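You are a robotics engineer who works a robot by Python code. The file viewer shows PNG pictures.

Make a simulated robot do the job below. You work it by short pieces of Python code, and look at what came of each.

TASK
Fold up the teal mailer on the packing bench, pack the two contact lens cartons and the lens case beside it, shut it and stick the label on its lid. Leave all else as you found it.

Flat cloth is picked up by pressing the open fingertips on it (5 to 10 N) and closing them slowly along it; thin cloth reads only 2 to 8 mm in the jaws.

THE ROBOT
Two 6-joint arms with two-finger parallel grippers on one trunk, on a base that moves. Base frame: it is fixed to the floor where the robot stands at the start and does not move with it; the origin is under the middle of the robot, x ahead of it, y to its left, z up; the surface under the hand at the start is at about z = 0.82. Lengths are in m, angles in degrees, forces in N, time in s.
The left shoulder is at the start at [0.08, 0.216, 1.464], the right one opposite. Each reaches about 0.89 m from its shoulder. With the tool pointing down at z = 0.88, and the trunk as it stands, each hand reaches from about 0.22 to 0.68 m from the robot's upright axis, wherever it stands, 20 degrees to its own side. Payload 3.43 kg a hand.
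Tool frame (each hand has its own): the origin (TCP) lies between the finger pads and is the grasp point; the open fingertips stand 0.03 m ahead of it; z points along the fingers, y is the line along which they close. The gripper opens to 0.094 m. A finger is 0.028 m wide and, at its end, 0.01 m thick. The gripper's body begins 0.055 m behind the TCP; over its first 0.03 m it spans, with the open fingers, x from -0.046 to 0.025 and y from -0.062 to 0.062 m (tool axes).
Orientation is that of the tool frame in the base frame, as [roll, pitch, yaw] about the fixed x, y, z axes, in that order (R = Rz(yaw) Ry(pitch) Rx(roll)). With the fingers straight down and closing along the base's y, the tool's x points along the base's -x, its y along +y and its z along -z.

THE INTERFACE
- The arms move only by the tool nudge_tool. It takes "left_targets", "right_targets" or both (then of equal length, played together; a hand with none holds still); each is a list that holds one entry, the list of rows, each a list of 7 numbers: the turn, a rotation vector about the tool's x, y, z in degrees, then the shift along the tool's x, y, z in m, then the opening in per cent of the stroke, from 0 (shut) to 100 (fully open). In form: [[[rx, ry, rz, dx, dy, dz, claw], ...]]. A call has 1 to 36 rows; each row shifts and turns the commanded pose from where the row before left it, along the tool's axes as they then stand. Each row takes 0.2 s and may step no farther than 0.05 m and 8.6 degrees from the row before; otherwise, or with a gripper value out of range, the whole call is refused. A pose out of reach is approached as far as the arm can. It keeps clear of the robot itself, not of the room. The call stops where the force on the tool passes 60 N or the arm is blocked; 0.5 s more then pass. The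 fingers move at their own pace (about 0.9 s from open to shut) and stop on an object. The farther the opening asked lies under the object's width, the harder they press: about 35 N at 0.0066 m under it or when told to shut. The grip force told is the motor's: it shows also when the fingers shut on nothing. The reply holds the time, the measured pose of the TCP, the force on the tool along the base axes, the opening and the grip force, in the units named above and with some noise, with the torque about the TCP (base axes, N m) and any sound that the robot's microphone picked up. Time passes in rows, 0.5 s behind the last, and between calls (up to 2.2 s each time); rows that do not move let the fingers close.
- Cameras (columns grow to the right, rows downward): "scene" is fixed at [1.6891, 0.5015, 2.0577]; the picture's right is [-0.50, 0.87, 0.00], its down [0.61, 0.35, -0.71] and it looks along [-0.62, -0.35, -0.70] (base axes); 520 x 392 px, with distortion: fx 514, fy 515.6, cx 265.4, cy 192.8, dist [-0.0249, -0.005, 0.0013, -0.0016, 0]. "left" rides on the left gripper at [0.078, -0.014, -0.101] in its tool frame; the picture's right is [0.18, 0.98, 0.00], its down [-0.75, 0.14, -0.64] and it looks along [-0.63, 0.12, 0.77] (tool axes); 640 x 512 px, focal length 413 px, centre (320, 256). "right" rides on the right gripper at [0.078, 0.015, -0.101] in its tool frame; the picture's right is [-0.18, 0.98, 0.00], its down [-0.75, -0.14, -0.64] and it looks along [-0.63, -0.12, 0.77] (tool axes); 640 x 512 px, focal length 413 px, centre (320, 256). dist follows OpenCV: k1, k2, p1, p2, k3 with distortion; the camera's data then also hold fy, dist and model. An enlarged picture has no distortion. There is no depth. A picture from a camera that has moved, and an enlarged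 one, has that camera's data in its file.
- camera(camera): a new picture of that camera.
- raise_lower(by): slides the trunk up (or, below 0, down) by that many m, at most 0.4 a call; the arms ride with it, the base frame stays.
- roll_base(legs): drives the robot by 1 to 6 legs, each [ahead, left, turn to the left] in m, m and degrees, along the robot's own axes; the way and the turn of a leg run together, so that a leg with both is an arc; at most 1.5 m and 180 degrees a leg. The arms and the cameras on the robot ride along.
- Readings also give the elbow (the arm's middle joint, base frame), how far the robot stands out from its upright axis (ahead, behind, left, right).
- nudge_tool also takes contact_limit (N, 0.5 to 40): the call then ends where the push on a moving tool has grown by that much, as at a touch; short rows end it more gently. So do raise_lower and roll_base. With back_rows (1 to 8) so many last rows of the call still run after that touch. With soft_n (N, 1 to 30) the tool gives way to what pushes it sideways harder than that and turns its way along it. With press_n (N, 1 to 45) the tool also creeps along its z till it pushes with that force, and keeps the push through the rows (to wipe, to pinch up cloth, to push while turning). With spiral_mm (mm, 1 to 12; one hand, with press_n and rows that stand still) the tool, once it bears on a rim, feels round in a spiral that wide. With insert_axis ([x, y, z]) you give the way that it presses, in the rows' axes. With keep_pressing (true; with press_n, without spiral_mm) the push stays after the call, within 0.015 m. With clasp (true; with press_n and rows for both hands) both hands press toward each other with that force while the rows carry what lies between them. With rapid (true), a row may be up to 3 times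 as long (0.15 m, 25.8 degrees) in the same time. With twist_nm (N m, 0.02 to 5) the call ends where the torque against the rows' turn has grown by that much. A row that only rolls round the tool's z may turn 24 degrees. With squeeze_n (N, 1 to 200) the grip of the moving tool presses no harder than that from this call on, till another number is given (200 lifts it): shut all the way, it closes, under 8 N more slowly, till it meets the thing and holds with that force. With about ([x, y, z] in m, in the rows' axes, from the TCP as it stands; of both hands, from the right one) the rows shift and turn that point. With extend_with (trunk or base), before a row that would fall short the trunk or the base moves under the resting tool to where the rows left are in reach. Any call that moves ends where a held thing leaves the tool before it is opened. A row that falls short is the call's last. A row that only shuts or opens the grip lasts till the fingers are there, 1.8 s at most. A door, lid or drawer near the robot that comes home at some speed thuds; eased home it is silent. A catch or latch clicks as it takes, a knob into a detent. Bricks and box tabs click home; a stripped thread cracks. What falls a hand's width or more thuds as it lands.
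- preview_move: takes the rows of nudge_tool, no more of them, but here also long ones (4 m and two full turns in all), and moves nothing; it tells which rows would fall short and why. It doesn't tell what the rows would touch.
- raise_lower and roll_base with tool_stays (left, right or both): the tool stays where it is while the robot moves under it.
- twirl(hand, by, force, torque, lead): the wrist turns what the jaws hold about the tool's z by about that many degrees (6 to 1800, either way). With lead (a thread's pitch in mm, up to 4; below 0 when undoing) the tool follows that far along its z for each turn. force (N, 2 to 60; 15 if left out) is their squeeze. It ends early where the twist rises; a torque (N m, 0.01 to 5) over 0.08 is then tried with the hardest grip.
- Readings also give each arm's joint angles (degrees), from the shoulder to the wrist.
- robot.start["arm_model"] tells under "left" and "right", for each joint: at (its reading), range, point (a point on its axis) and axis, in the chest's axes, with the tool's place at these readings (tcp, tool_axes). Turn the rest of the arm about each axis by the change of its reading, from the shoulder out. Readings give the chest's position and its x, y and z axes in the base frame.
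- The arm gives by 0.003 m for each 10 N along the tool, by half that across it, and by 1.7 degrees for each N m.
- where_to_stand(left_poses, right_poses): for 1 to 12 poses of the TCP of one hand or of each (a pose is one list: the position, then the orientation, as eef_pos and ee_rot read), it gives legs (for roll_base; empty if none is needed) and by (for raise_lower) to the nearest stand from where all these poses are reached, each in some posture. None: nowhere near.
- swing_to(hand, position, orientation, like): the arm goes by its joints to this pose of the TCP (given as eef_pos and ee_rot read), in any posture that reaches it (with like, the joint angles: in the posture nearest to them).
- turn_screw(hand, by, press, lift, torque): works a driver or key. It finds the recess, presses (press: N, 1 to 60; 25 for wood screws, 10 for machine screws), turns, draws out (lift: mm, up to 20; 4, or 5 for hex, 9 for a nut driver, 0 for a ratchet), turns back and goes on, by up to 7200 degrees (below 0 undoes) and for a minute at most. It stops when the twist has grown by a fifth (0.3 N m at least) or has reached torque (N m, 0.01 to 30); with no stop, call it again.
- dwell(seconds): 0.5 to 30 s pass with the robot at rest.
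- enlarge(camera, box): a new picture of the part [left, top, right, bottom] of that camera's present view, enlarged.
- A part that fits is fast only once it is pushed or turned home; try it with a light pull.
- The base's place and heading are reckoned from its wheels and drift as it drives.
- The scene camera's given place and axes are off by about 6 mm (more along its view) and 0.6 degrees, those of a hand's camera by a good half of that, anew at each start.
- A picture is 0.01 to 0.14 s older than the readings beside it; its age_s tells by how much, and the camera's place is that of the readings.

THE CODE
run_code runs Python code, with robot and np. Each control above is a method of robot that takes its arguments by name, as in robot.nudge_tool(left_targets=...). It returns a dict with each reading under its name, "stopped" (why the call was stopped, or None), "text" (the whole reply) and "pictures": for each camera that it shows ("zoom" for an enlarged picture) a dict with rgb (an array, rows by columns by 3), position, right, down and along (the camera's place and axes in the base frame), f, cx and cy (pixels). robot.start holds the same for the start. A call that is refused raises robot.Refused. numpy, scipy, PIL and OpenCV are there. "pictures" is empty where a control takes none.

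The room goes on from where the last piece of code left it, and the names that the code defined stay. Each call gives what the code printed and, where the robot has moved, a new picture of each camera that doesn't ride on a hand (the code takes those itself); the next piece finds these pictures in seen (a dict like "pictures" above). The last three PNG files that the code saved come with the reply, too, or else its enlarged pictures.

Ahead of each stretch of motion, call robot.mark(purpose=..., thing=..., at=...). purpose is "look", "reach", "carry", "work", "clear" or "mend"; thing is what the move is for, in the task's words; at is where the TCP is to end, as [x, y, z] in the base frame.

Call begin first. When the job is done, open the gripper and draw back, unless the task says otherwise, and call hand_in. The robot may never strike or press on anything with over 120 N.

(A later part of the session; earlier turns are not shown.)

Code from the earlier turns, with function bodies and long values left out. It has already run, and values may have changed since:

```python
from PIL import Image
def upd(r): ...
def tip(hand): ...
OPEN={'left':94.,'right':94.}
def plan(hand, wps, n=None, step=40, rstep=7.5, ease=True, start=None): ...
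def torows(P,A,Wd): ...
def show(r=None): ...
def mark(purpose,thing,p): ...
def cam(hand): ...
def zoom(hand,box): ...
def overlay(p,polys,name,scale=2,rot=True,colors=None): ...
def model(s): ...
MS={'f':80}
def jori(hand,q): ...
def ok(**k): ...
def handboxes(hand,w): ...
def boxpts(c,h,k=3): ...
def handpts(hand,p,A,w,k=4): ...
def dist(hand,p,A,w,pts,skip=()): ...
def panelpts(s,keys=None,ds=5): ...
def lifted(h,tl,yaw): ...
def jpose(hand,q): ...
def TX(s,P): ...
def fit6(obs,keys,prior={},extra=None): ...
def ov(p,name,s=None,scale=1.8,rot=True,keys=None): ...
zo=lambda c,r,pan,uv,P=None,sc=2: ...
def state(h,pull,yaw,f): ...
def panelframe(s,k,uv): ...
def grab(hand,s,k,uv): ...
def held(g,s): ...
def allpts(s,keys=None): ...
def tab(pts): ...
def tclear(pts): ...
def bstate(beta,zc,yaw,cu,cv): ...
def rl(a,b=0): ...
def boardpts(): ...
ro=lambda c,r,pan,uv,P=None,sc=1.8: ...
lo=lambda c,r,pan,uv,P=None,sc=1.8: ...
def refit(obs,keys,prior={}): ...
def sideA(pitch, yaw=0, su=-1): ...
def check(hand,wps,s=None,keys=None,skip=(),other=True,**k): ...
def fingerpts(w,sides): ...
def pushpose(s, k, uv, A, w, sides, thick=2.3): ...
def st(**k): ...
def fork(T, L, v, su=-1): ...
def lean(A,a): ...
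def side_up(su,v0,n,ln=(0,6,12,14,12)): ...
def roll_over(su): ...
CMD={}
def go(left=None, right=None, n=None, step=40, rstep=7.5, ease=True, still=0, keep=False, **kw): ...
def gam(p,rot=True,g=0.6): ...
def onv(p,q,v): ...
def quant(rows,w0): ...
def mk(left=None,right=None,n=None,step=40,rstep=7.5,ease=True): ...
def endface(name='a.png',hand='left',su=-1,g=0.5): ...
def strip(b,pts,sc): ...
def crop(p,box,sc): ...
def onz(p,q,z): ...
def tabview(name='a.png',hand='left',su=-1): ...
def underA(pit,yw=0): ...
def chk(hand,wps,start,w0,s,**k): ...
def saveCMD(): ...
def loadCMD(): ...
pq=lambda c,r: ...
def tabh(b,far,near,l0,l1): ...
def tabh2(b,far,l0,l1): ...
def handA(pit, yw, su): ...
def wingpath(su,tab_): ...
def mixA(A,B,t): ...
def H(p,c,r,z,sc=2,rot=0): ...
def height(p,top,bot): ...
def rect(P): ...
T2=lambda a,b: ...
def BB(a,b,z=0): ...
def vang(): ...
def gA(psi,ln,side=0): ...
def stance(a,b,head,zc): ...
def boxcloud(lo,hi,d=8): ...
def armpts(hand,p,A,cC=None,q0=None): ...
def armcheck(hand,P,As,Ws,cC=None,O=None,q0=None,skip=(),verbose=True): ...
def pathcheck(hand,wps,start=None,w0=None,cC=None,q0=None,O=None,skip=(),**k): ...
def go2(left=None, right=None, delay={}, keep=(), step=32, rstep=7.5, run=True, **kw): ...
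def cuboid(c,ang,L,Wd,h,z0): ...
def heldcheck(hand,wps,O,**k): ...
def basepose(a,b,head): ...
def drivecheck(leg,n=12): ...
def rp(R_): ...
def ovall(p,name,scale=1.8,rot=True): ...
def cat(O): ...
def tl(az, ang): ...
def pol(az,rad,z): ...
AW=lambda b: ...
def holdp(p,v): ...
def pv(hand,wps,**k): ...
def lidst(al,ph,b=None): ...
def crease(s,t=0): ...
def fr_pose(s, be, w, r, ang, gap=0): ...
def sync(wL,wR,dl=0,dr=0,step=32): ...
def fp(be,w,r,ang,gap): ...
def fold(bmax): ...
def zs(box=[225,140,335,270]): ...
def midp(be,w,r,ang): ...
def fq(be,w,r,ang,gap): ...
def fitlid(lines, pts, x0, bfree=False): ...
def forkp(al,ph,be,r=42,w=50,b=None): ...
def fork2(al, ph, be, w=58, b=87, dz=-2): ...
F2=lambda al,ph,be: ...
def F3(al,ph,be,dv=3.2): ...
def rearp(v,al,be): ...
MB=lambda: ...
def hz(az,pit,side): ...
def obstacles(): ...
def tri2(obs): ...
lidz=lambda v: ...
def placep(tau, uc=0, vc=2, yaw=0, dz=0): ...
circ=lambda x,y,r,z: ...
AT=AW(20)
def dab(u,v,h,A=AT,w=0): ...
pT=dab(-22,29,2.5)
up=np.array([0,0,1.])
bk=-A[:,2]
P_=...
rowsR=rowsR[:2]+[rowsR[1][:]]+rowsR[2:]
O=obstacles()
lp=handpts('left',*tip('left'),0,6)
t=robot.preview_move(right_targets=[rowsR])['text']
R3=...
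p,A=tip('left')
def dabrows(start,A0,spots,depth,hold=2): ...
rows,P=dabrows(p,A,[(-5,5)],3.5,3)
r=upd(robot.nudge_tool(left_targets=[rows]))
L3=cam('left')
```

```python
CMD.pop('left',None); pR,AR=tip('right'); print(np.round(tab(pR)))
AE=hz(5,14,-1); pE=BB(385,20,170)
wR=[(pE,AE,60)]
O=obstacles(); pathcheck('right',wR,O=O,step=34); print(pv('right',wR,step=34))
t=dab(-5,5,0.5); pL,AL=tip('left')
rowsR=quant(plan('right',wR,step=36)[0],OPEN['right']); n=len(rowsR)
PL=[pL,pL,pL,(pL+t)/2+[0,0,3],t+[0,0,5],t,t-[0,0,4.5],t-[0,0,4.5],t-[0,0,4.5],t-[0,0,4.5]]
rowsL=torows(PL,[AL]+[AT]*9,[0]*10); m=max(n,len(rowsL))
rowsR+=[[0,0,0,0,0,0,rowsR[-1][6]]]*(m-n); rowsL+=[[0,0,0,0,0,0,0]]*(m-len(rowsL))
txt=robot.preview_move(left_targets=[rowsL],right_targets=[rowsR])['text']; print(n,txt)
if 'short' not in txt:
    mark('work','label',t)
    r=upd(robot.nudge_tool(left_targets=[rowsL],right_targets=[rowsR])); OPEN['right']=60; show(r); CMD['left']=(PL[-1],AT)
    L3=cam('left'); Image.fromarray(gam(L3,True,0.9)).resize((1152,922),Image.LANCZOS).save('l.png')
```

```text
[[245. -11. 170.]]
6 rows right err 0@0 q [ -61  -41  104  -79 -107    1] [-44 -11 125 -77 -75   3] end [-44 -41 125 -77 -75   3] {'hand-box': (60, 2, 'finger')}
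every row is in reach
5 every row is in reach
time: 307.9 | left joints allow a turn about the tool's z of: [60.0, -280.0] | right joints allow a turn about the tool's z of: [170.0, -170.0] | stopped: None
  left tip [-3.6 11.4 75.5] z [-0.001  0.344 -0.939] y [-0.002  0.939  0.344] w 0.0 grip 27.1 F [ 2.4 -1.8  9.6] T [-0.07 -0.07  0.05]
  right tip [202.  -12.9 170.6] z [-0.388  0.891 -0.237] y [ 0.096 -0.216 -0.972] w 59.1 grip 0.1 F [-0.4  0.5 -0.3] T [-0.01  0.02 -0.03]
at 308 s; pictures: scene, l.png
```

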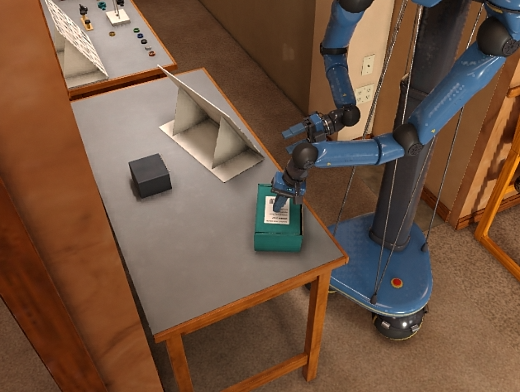

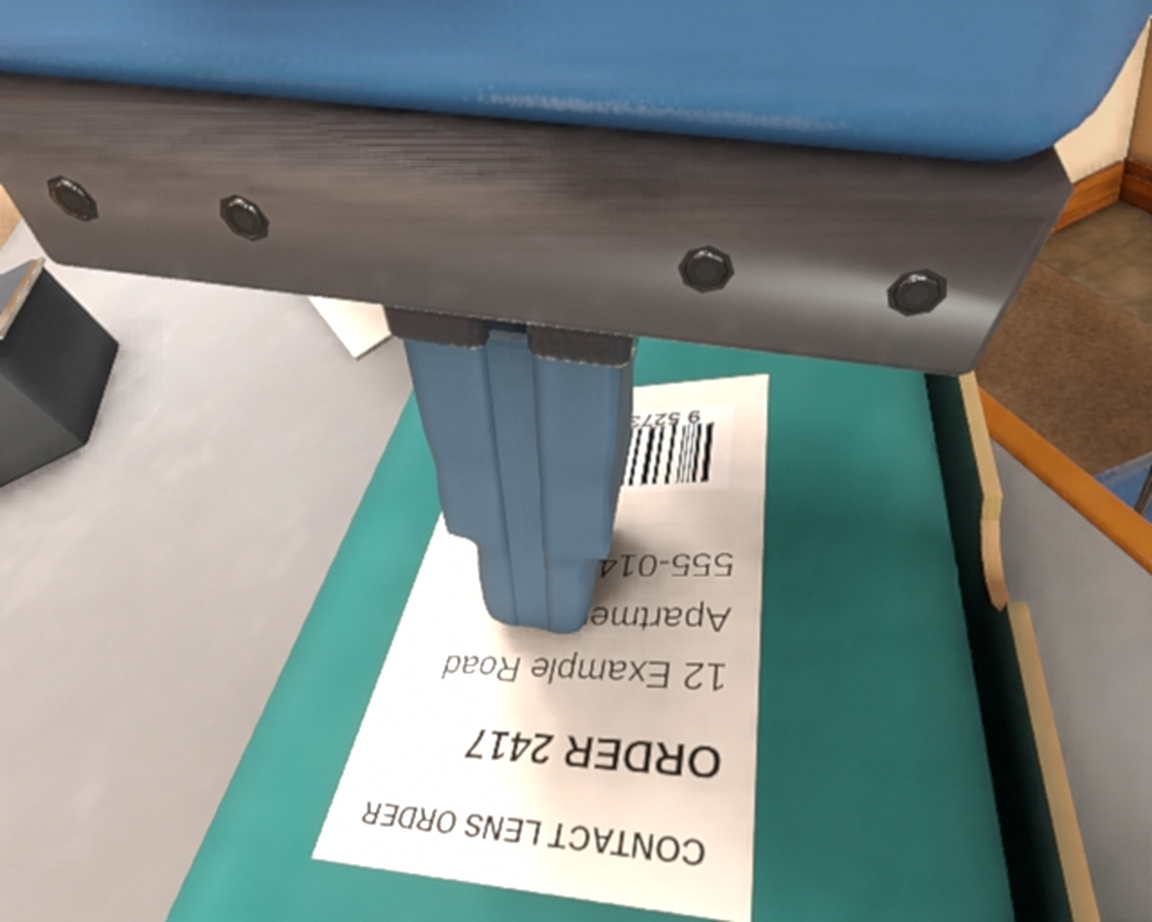

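```python
P=[CMD['left'][0]]
for u,v in[(32,30),(32,-20),(-42,-20),(-42,30)]:
    t=dab(u,v,0.5); last=P[-1]; hi=lambda q,h:np.array([q[0],q[1],t[2]+h])
    P+=[hi(last,6),hi(last*0.5+t*0.5,11),hi(t,7),hi(t,0),hi(t,-5.2),hi(t,-5.2),hi(t,-5.2)]
P+=[P[-1]]
rows=torows(P,[AT]*len(P),[0]*len(P)); txt=robot.preview_move(left_targets=[rows])['text']; print(len(rows),txt)
if 'short' not in txt:
    mark('work','label',t)
    r=upd(robot.nudge_tool(left_targets=[rows])); show(r); CMD['left']=(P[-1],AT)
    L3=cam('left'); Image.fromarray(gam(L3,True,0.9)).resize((1152,922),Image.LANCZOS).save('l.png')
    R3=cam('right'); Image.fromarray(gam(R3,True,0.7)).resize((1152,922),Image.LANCZOS).save('r.png')
    Z=zs(); overlay(Z,[model(MS)['lid']],'z.png',2,False)
```

```text
29 every row is in reach
time: 313.8 | left joints allow a turn about the tool's z of: [60.0, -280.0] | stopped: None
  left tip [-43.5  37.4  75.5] z [-0.004  0.345 -0.938] y [-0.005  0.938  0.345] w 0.0 grip 27.3 F [-0.4 -0.   7.2] T [ 0.01 -0.03  0.  ]
  right tip [201.9 -12.6 170.4] z [-0.388  0.891 -0.237] y [ 0.096 -0.216 -0.972] w 59.1 grip 0.1 F [ 0.  -0.1  0.4] T [-0.01 -0.02  0.  ]
at 314 s; pictures: scene, l.png, r.png, z.png
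```

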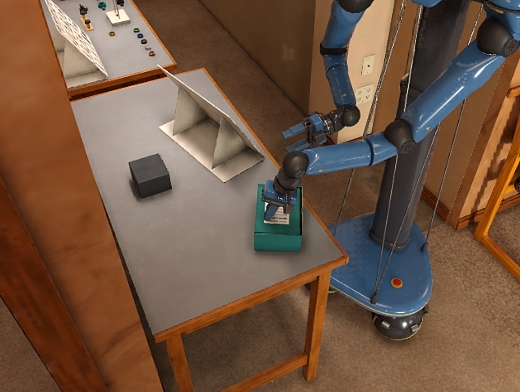

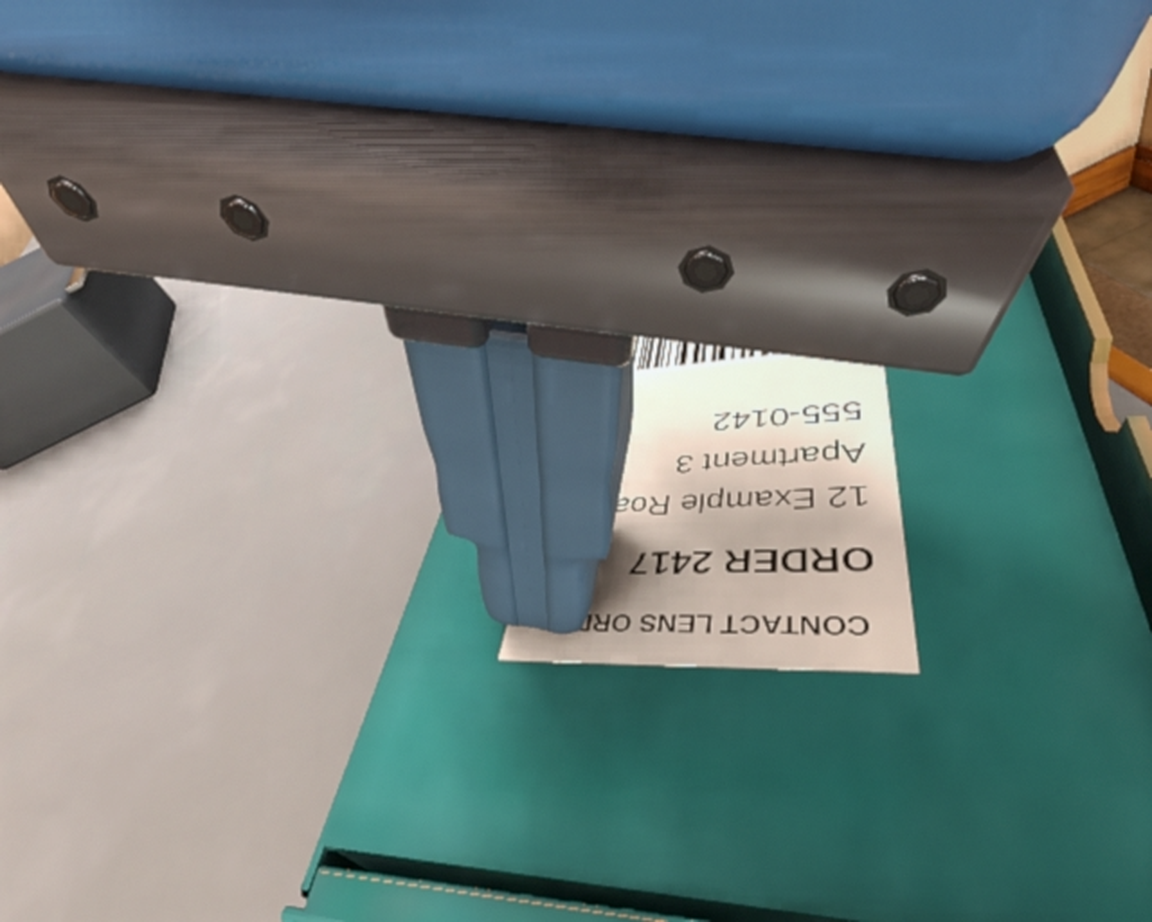

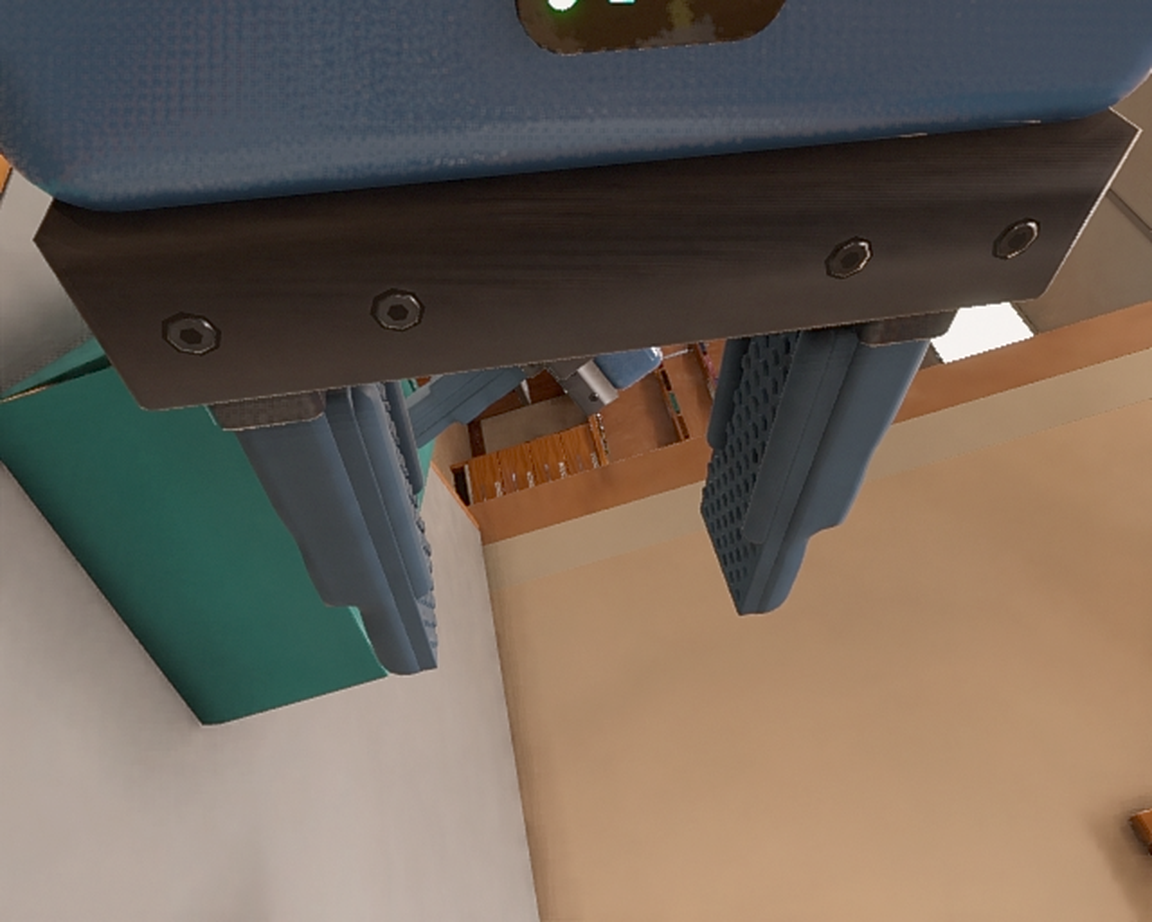

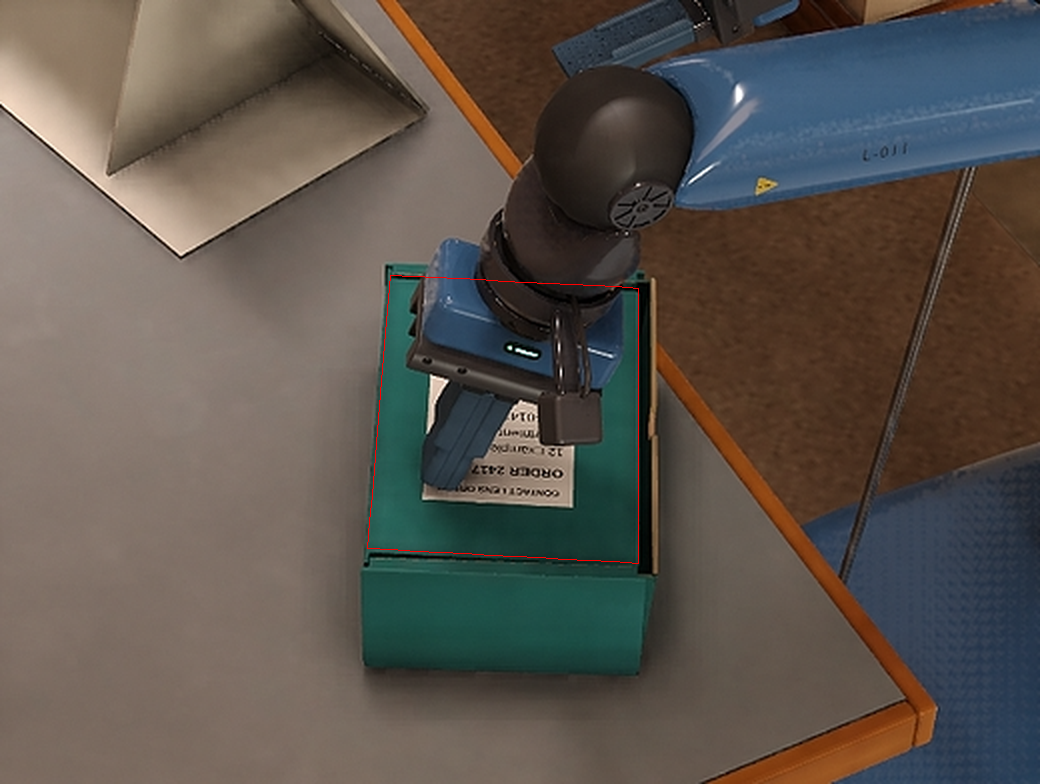

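```python
La=cam('left'); Za=zs([245,175,315,255])
p,A=CMD['left']; P=[p,p+[0,0,2],p+[0,0,2],p+[-2,0,2],p+[-4.5,0,2],p+[-7,0,2],p+[-7,0,2]]
mark('work','label',tip('left')[0]+[-7,0,0])
r=upd(robot.nudge_tool(left_targets=[torows(P,[A]*len(P),[0]*len(P))],press_n=2.5)); show(r); CMD.pop('left',None)
Lb=cam('left'); Zb=zs([245,175,315,255])
f_=lambda p,rot:Image.fromarray(gam(p,rot,0.8))
im=Image.new('RGB',(1280,760)); im.paste(f_(La,True).crop((100,310,420,512)).resize((640,404),Image.LANCZOS),(0,0)); im.paste(f_(Lb,True).crop((100,310,420,512)).resize((640,404),Image.LANCZOS),(640,0))
im.paste(f_(Za,False).crop((0,60,520,349)).resize((640,356),Image.LANCZOS),(0,404)); im.paste(f_(Zb,False).crop((0,60,520,349)).resize((640,356),Image.LANCZOS),(640,404)); im.save('cmp.png')
Image.fromarray(gam(Lb,True,0.9)).resize((1152,922),Image.LANCZOS).save('l.png')
```

```text
time: 315.4 | left joints allow a turn about the tool's z of: [60.0, -280.0] | stopped: None
  left tip [-48.6  35.9  77.9] z [ 0.001  0.342 -0.94 ] y [-0.003  0.94   0.342] w 0.0 grip 27.0 F [0.6 0.9 0.8] T [-0.02  0.04  0.  ]
  right tip [202.1 -12.4 170.2] z [-0.388  0.89  -0.239] y [ 0.097 -0.218 -0.971] w 59.1 grip 0.1 F [ 0.3 -0.5 -0.4] T [-0.03  0.    0.03]
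at 316 s; pictures: scene, cmp.png, l.png
```

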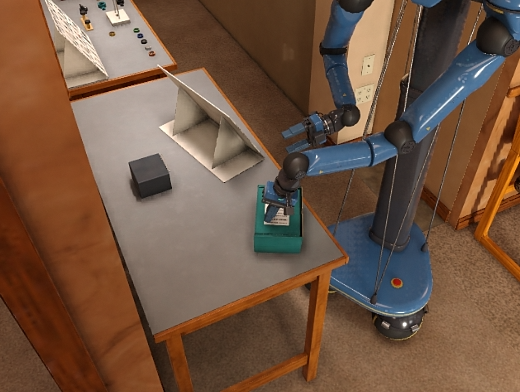

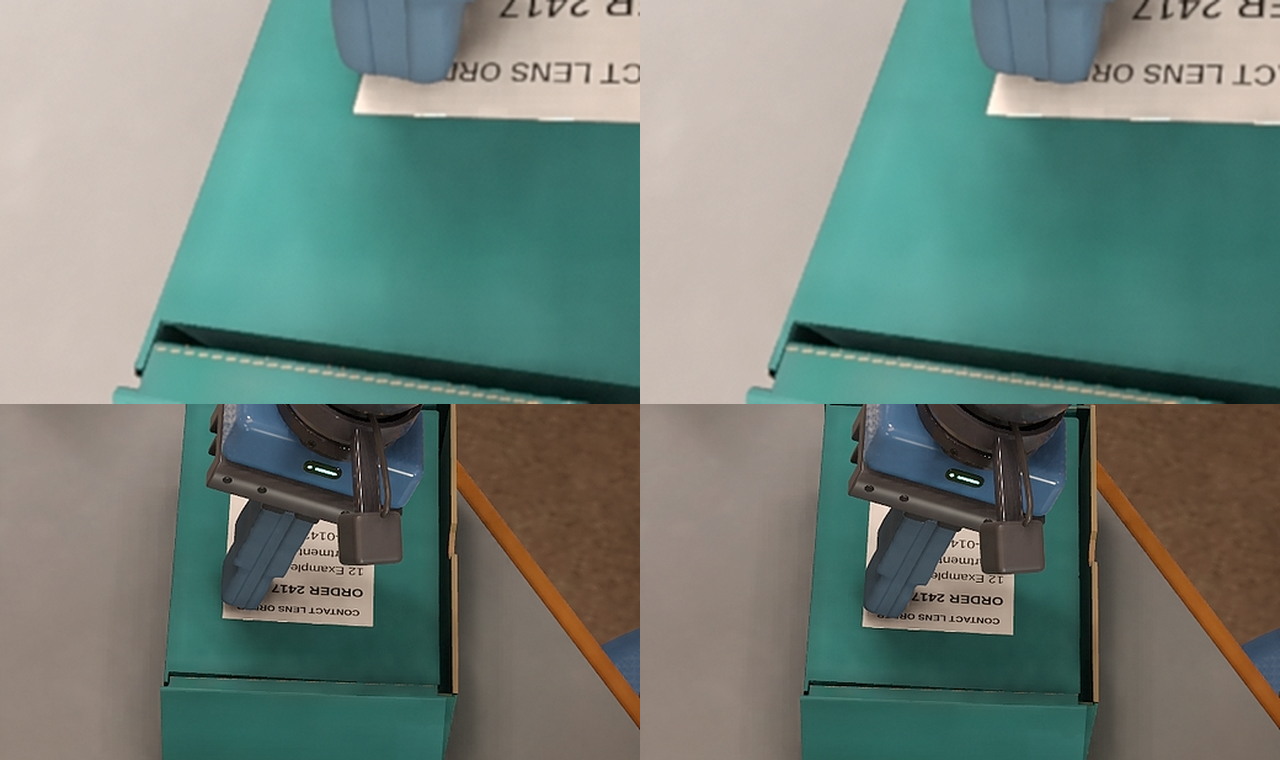

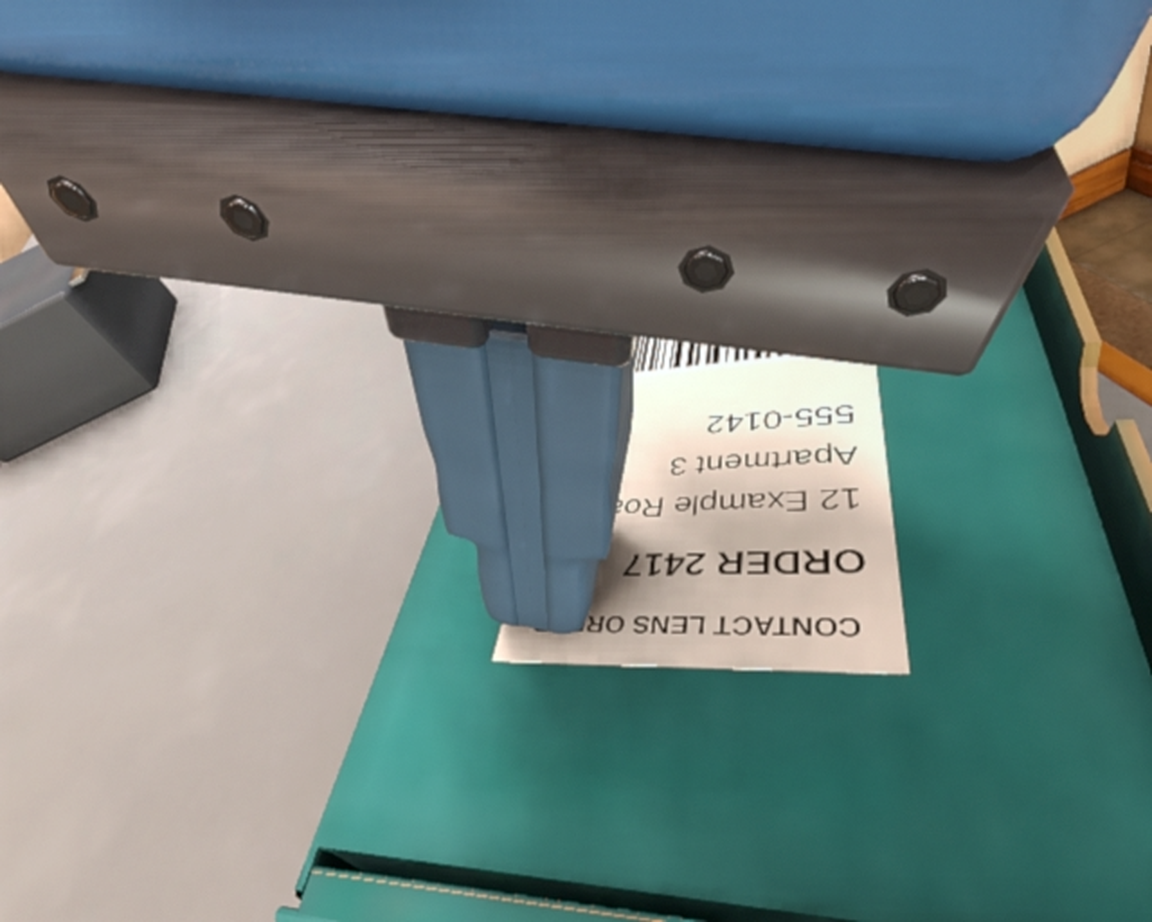

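```python
pL,AL=tip('left')
wL=[(pL+[0,-3,30],AL,0),((-75,-70,165),AW(25),45),((-105,-215,185),AW(30),70)]
pathcheck('left',wL,O=obstacles(),step=36)
mark('clear','teal mailer',wL[-1][0])
r=go2(left=wL,step=36)
L3=cam('left'); Image.fromarray(gam(L3,True,0.85)).resize((1152,922),Image.LANCZOS).save('l.png')
Z=zs(); Image.fromarray(gam(Z,False,0.85)).resize((1040,784),Image.LANCZOS).save('z.png')
R3=cam('right'); Image.fromarray(gam(R3,True,0.7)).resize((1152,922),Image.LANCZOS).save('r.png')
```

```text
10 rows left err 0@9 q [ -35    4   58    7 -103 -128] [  -8   35  121   22  -75 -111] end [  -8    4  121   22 -103 -128] {'hand-box': (1, 0, 'finger')}
10 rows: every row is in reach
time: 318.6 | left joints allow a turn about the tool's z of: [40.0, -300.0] | stopped: None
  left tip [-106.6 -216.1  182. ] z [-0.001  0.495 -0.869] y [0.002 0.869 0.495] w 69.5 grip 0.0 F [ 1.  -0.2 -0.9] T [-0.01  0.    0.04]
  right tip [202.6 -12.3 168.2] z [-0.388  0.89  -0.239] y [ 0.097 -0.218 -0.971] w 59.1 grip 0.2 F [ 0.5 -0.3 -0.1] T [-0.01  0.    0.01]
at 319 s; pictures: scene, l.png, z.png, r.png
```

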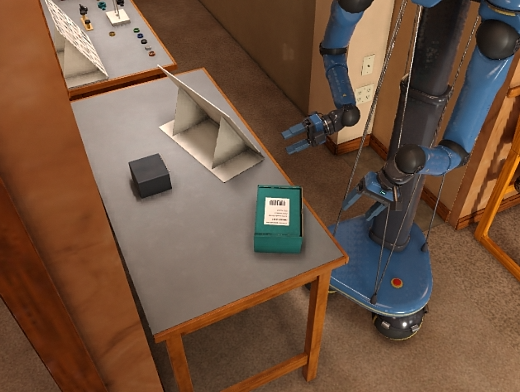

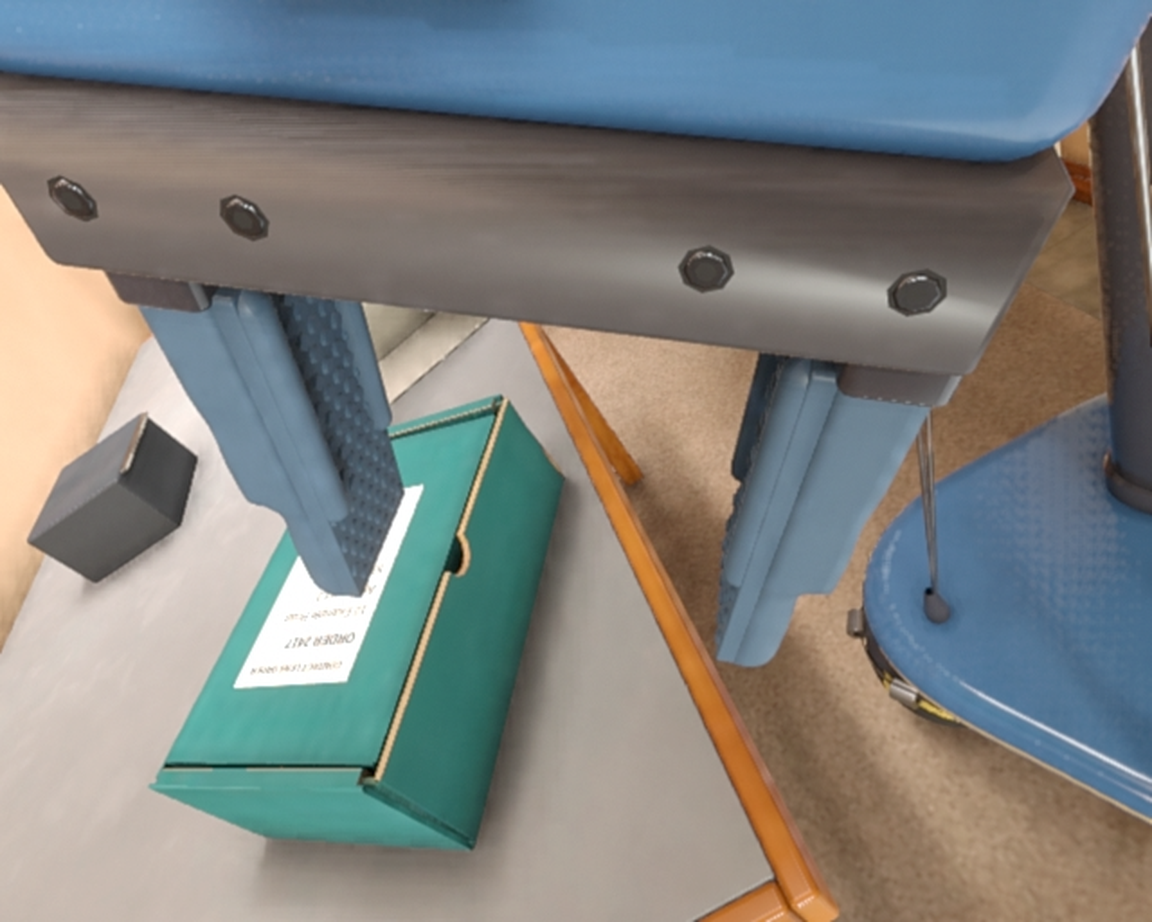

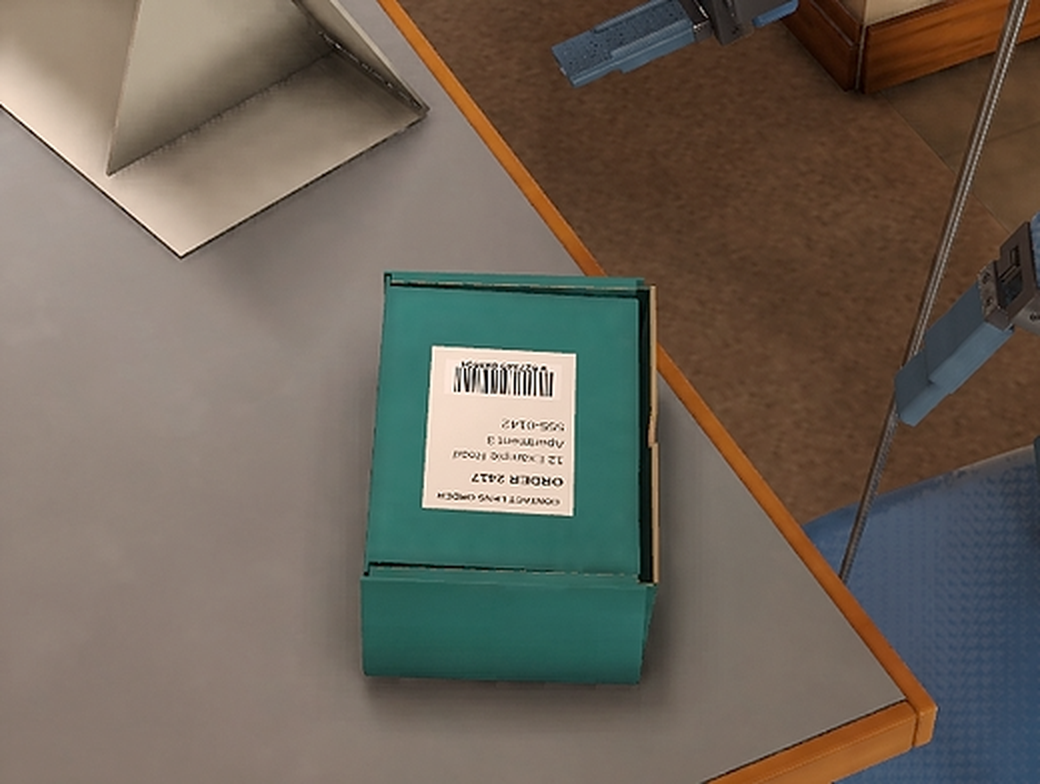

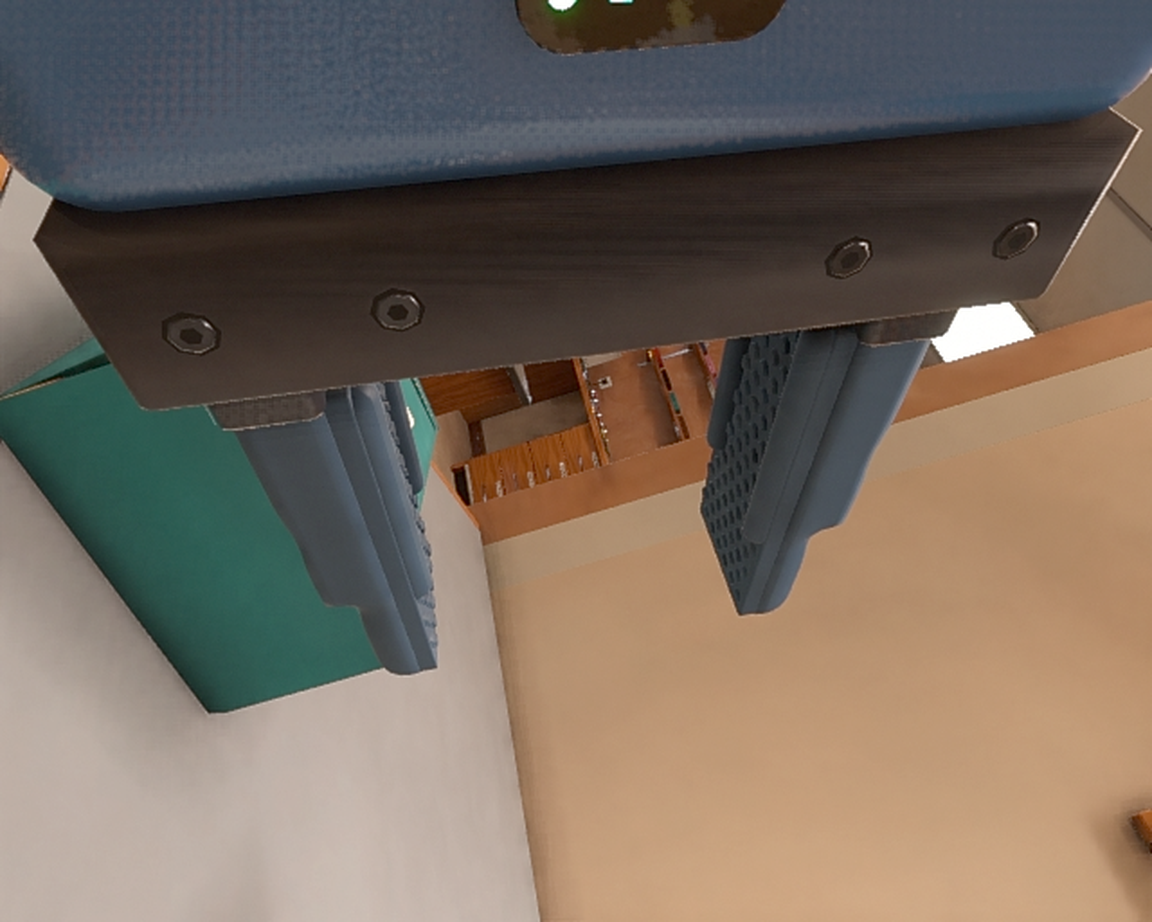

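```python
S0=robot.start['pictures']['scene']['rgb']; S1=robot.camera(camera='scene')['pictures']['scene']['rgb']
im=Image.new('RGB',(1560,588)); im.paste(Image.fromarray(S0.astype(np.uint8)).resize((780,588),Image.LANCZOS),(0,0)); im.paste(Image.fromarray(S1.astype(np.uint8)).resize((780,588),Image.LANCZOS),(780,0)); im.save('cmp.png')
Q=zoom('left',[310,30,580,310]); Image.fromarray(gam(Q,True,0.8)).resize((1280,1024),Image.LANCZOS).save('q.png')
```

```text
at 319 s; pictures: cmp.png, q.png
```

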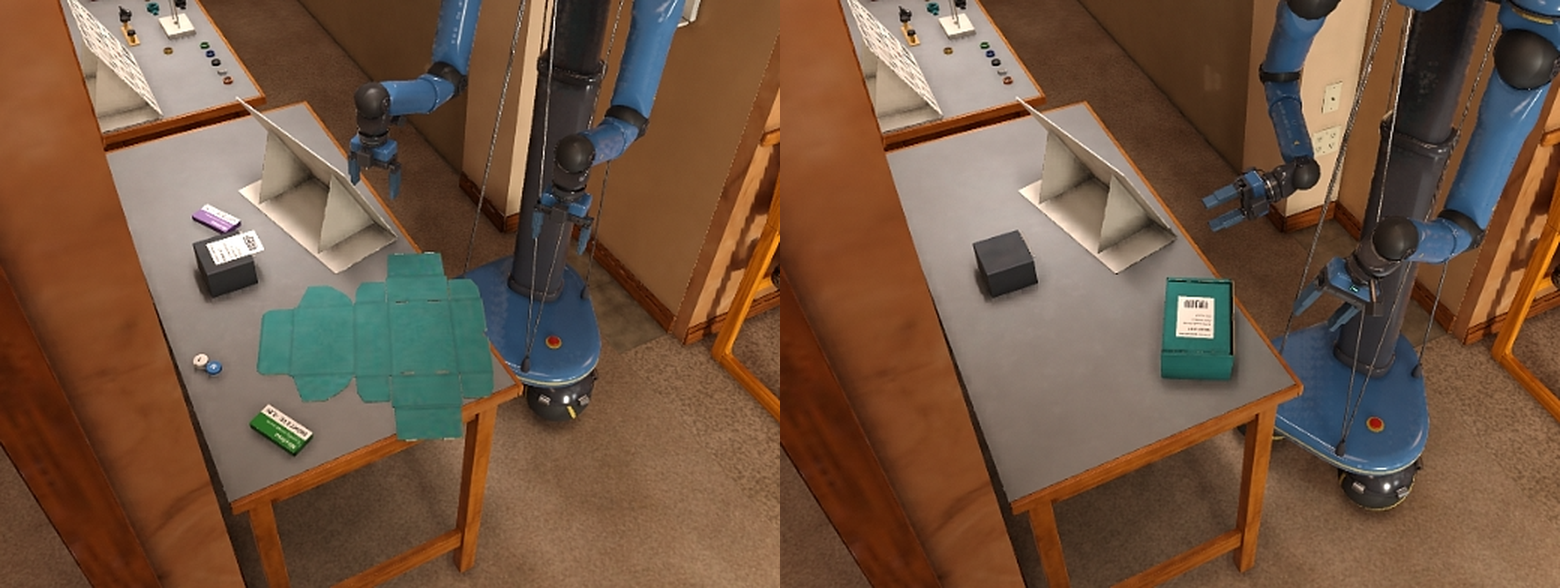

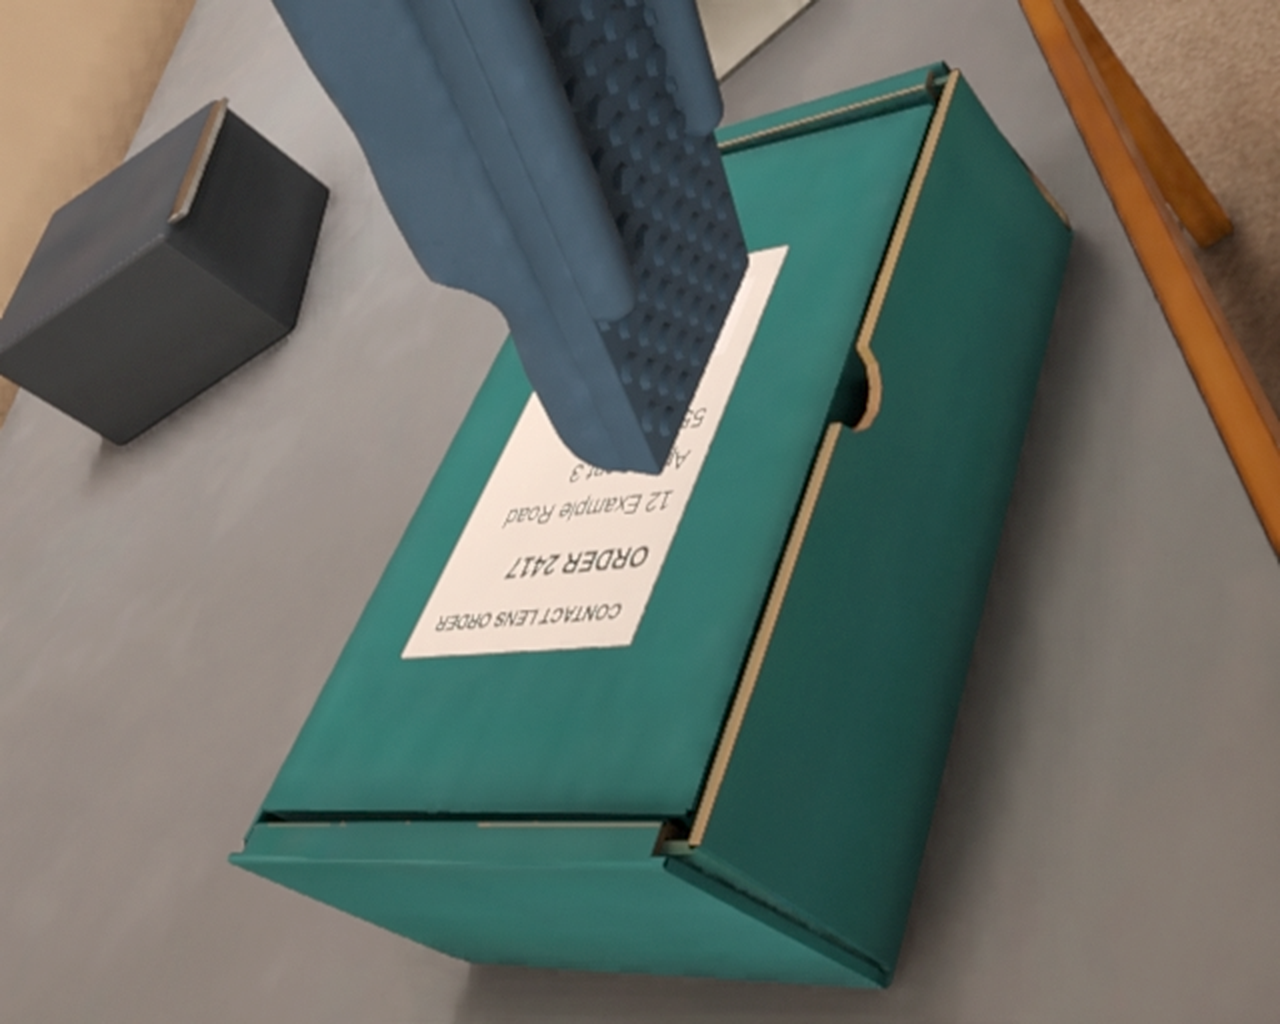

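Request:
hand_in()

```text
Handed in.
```

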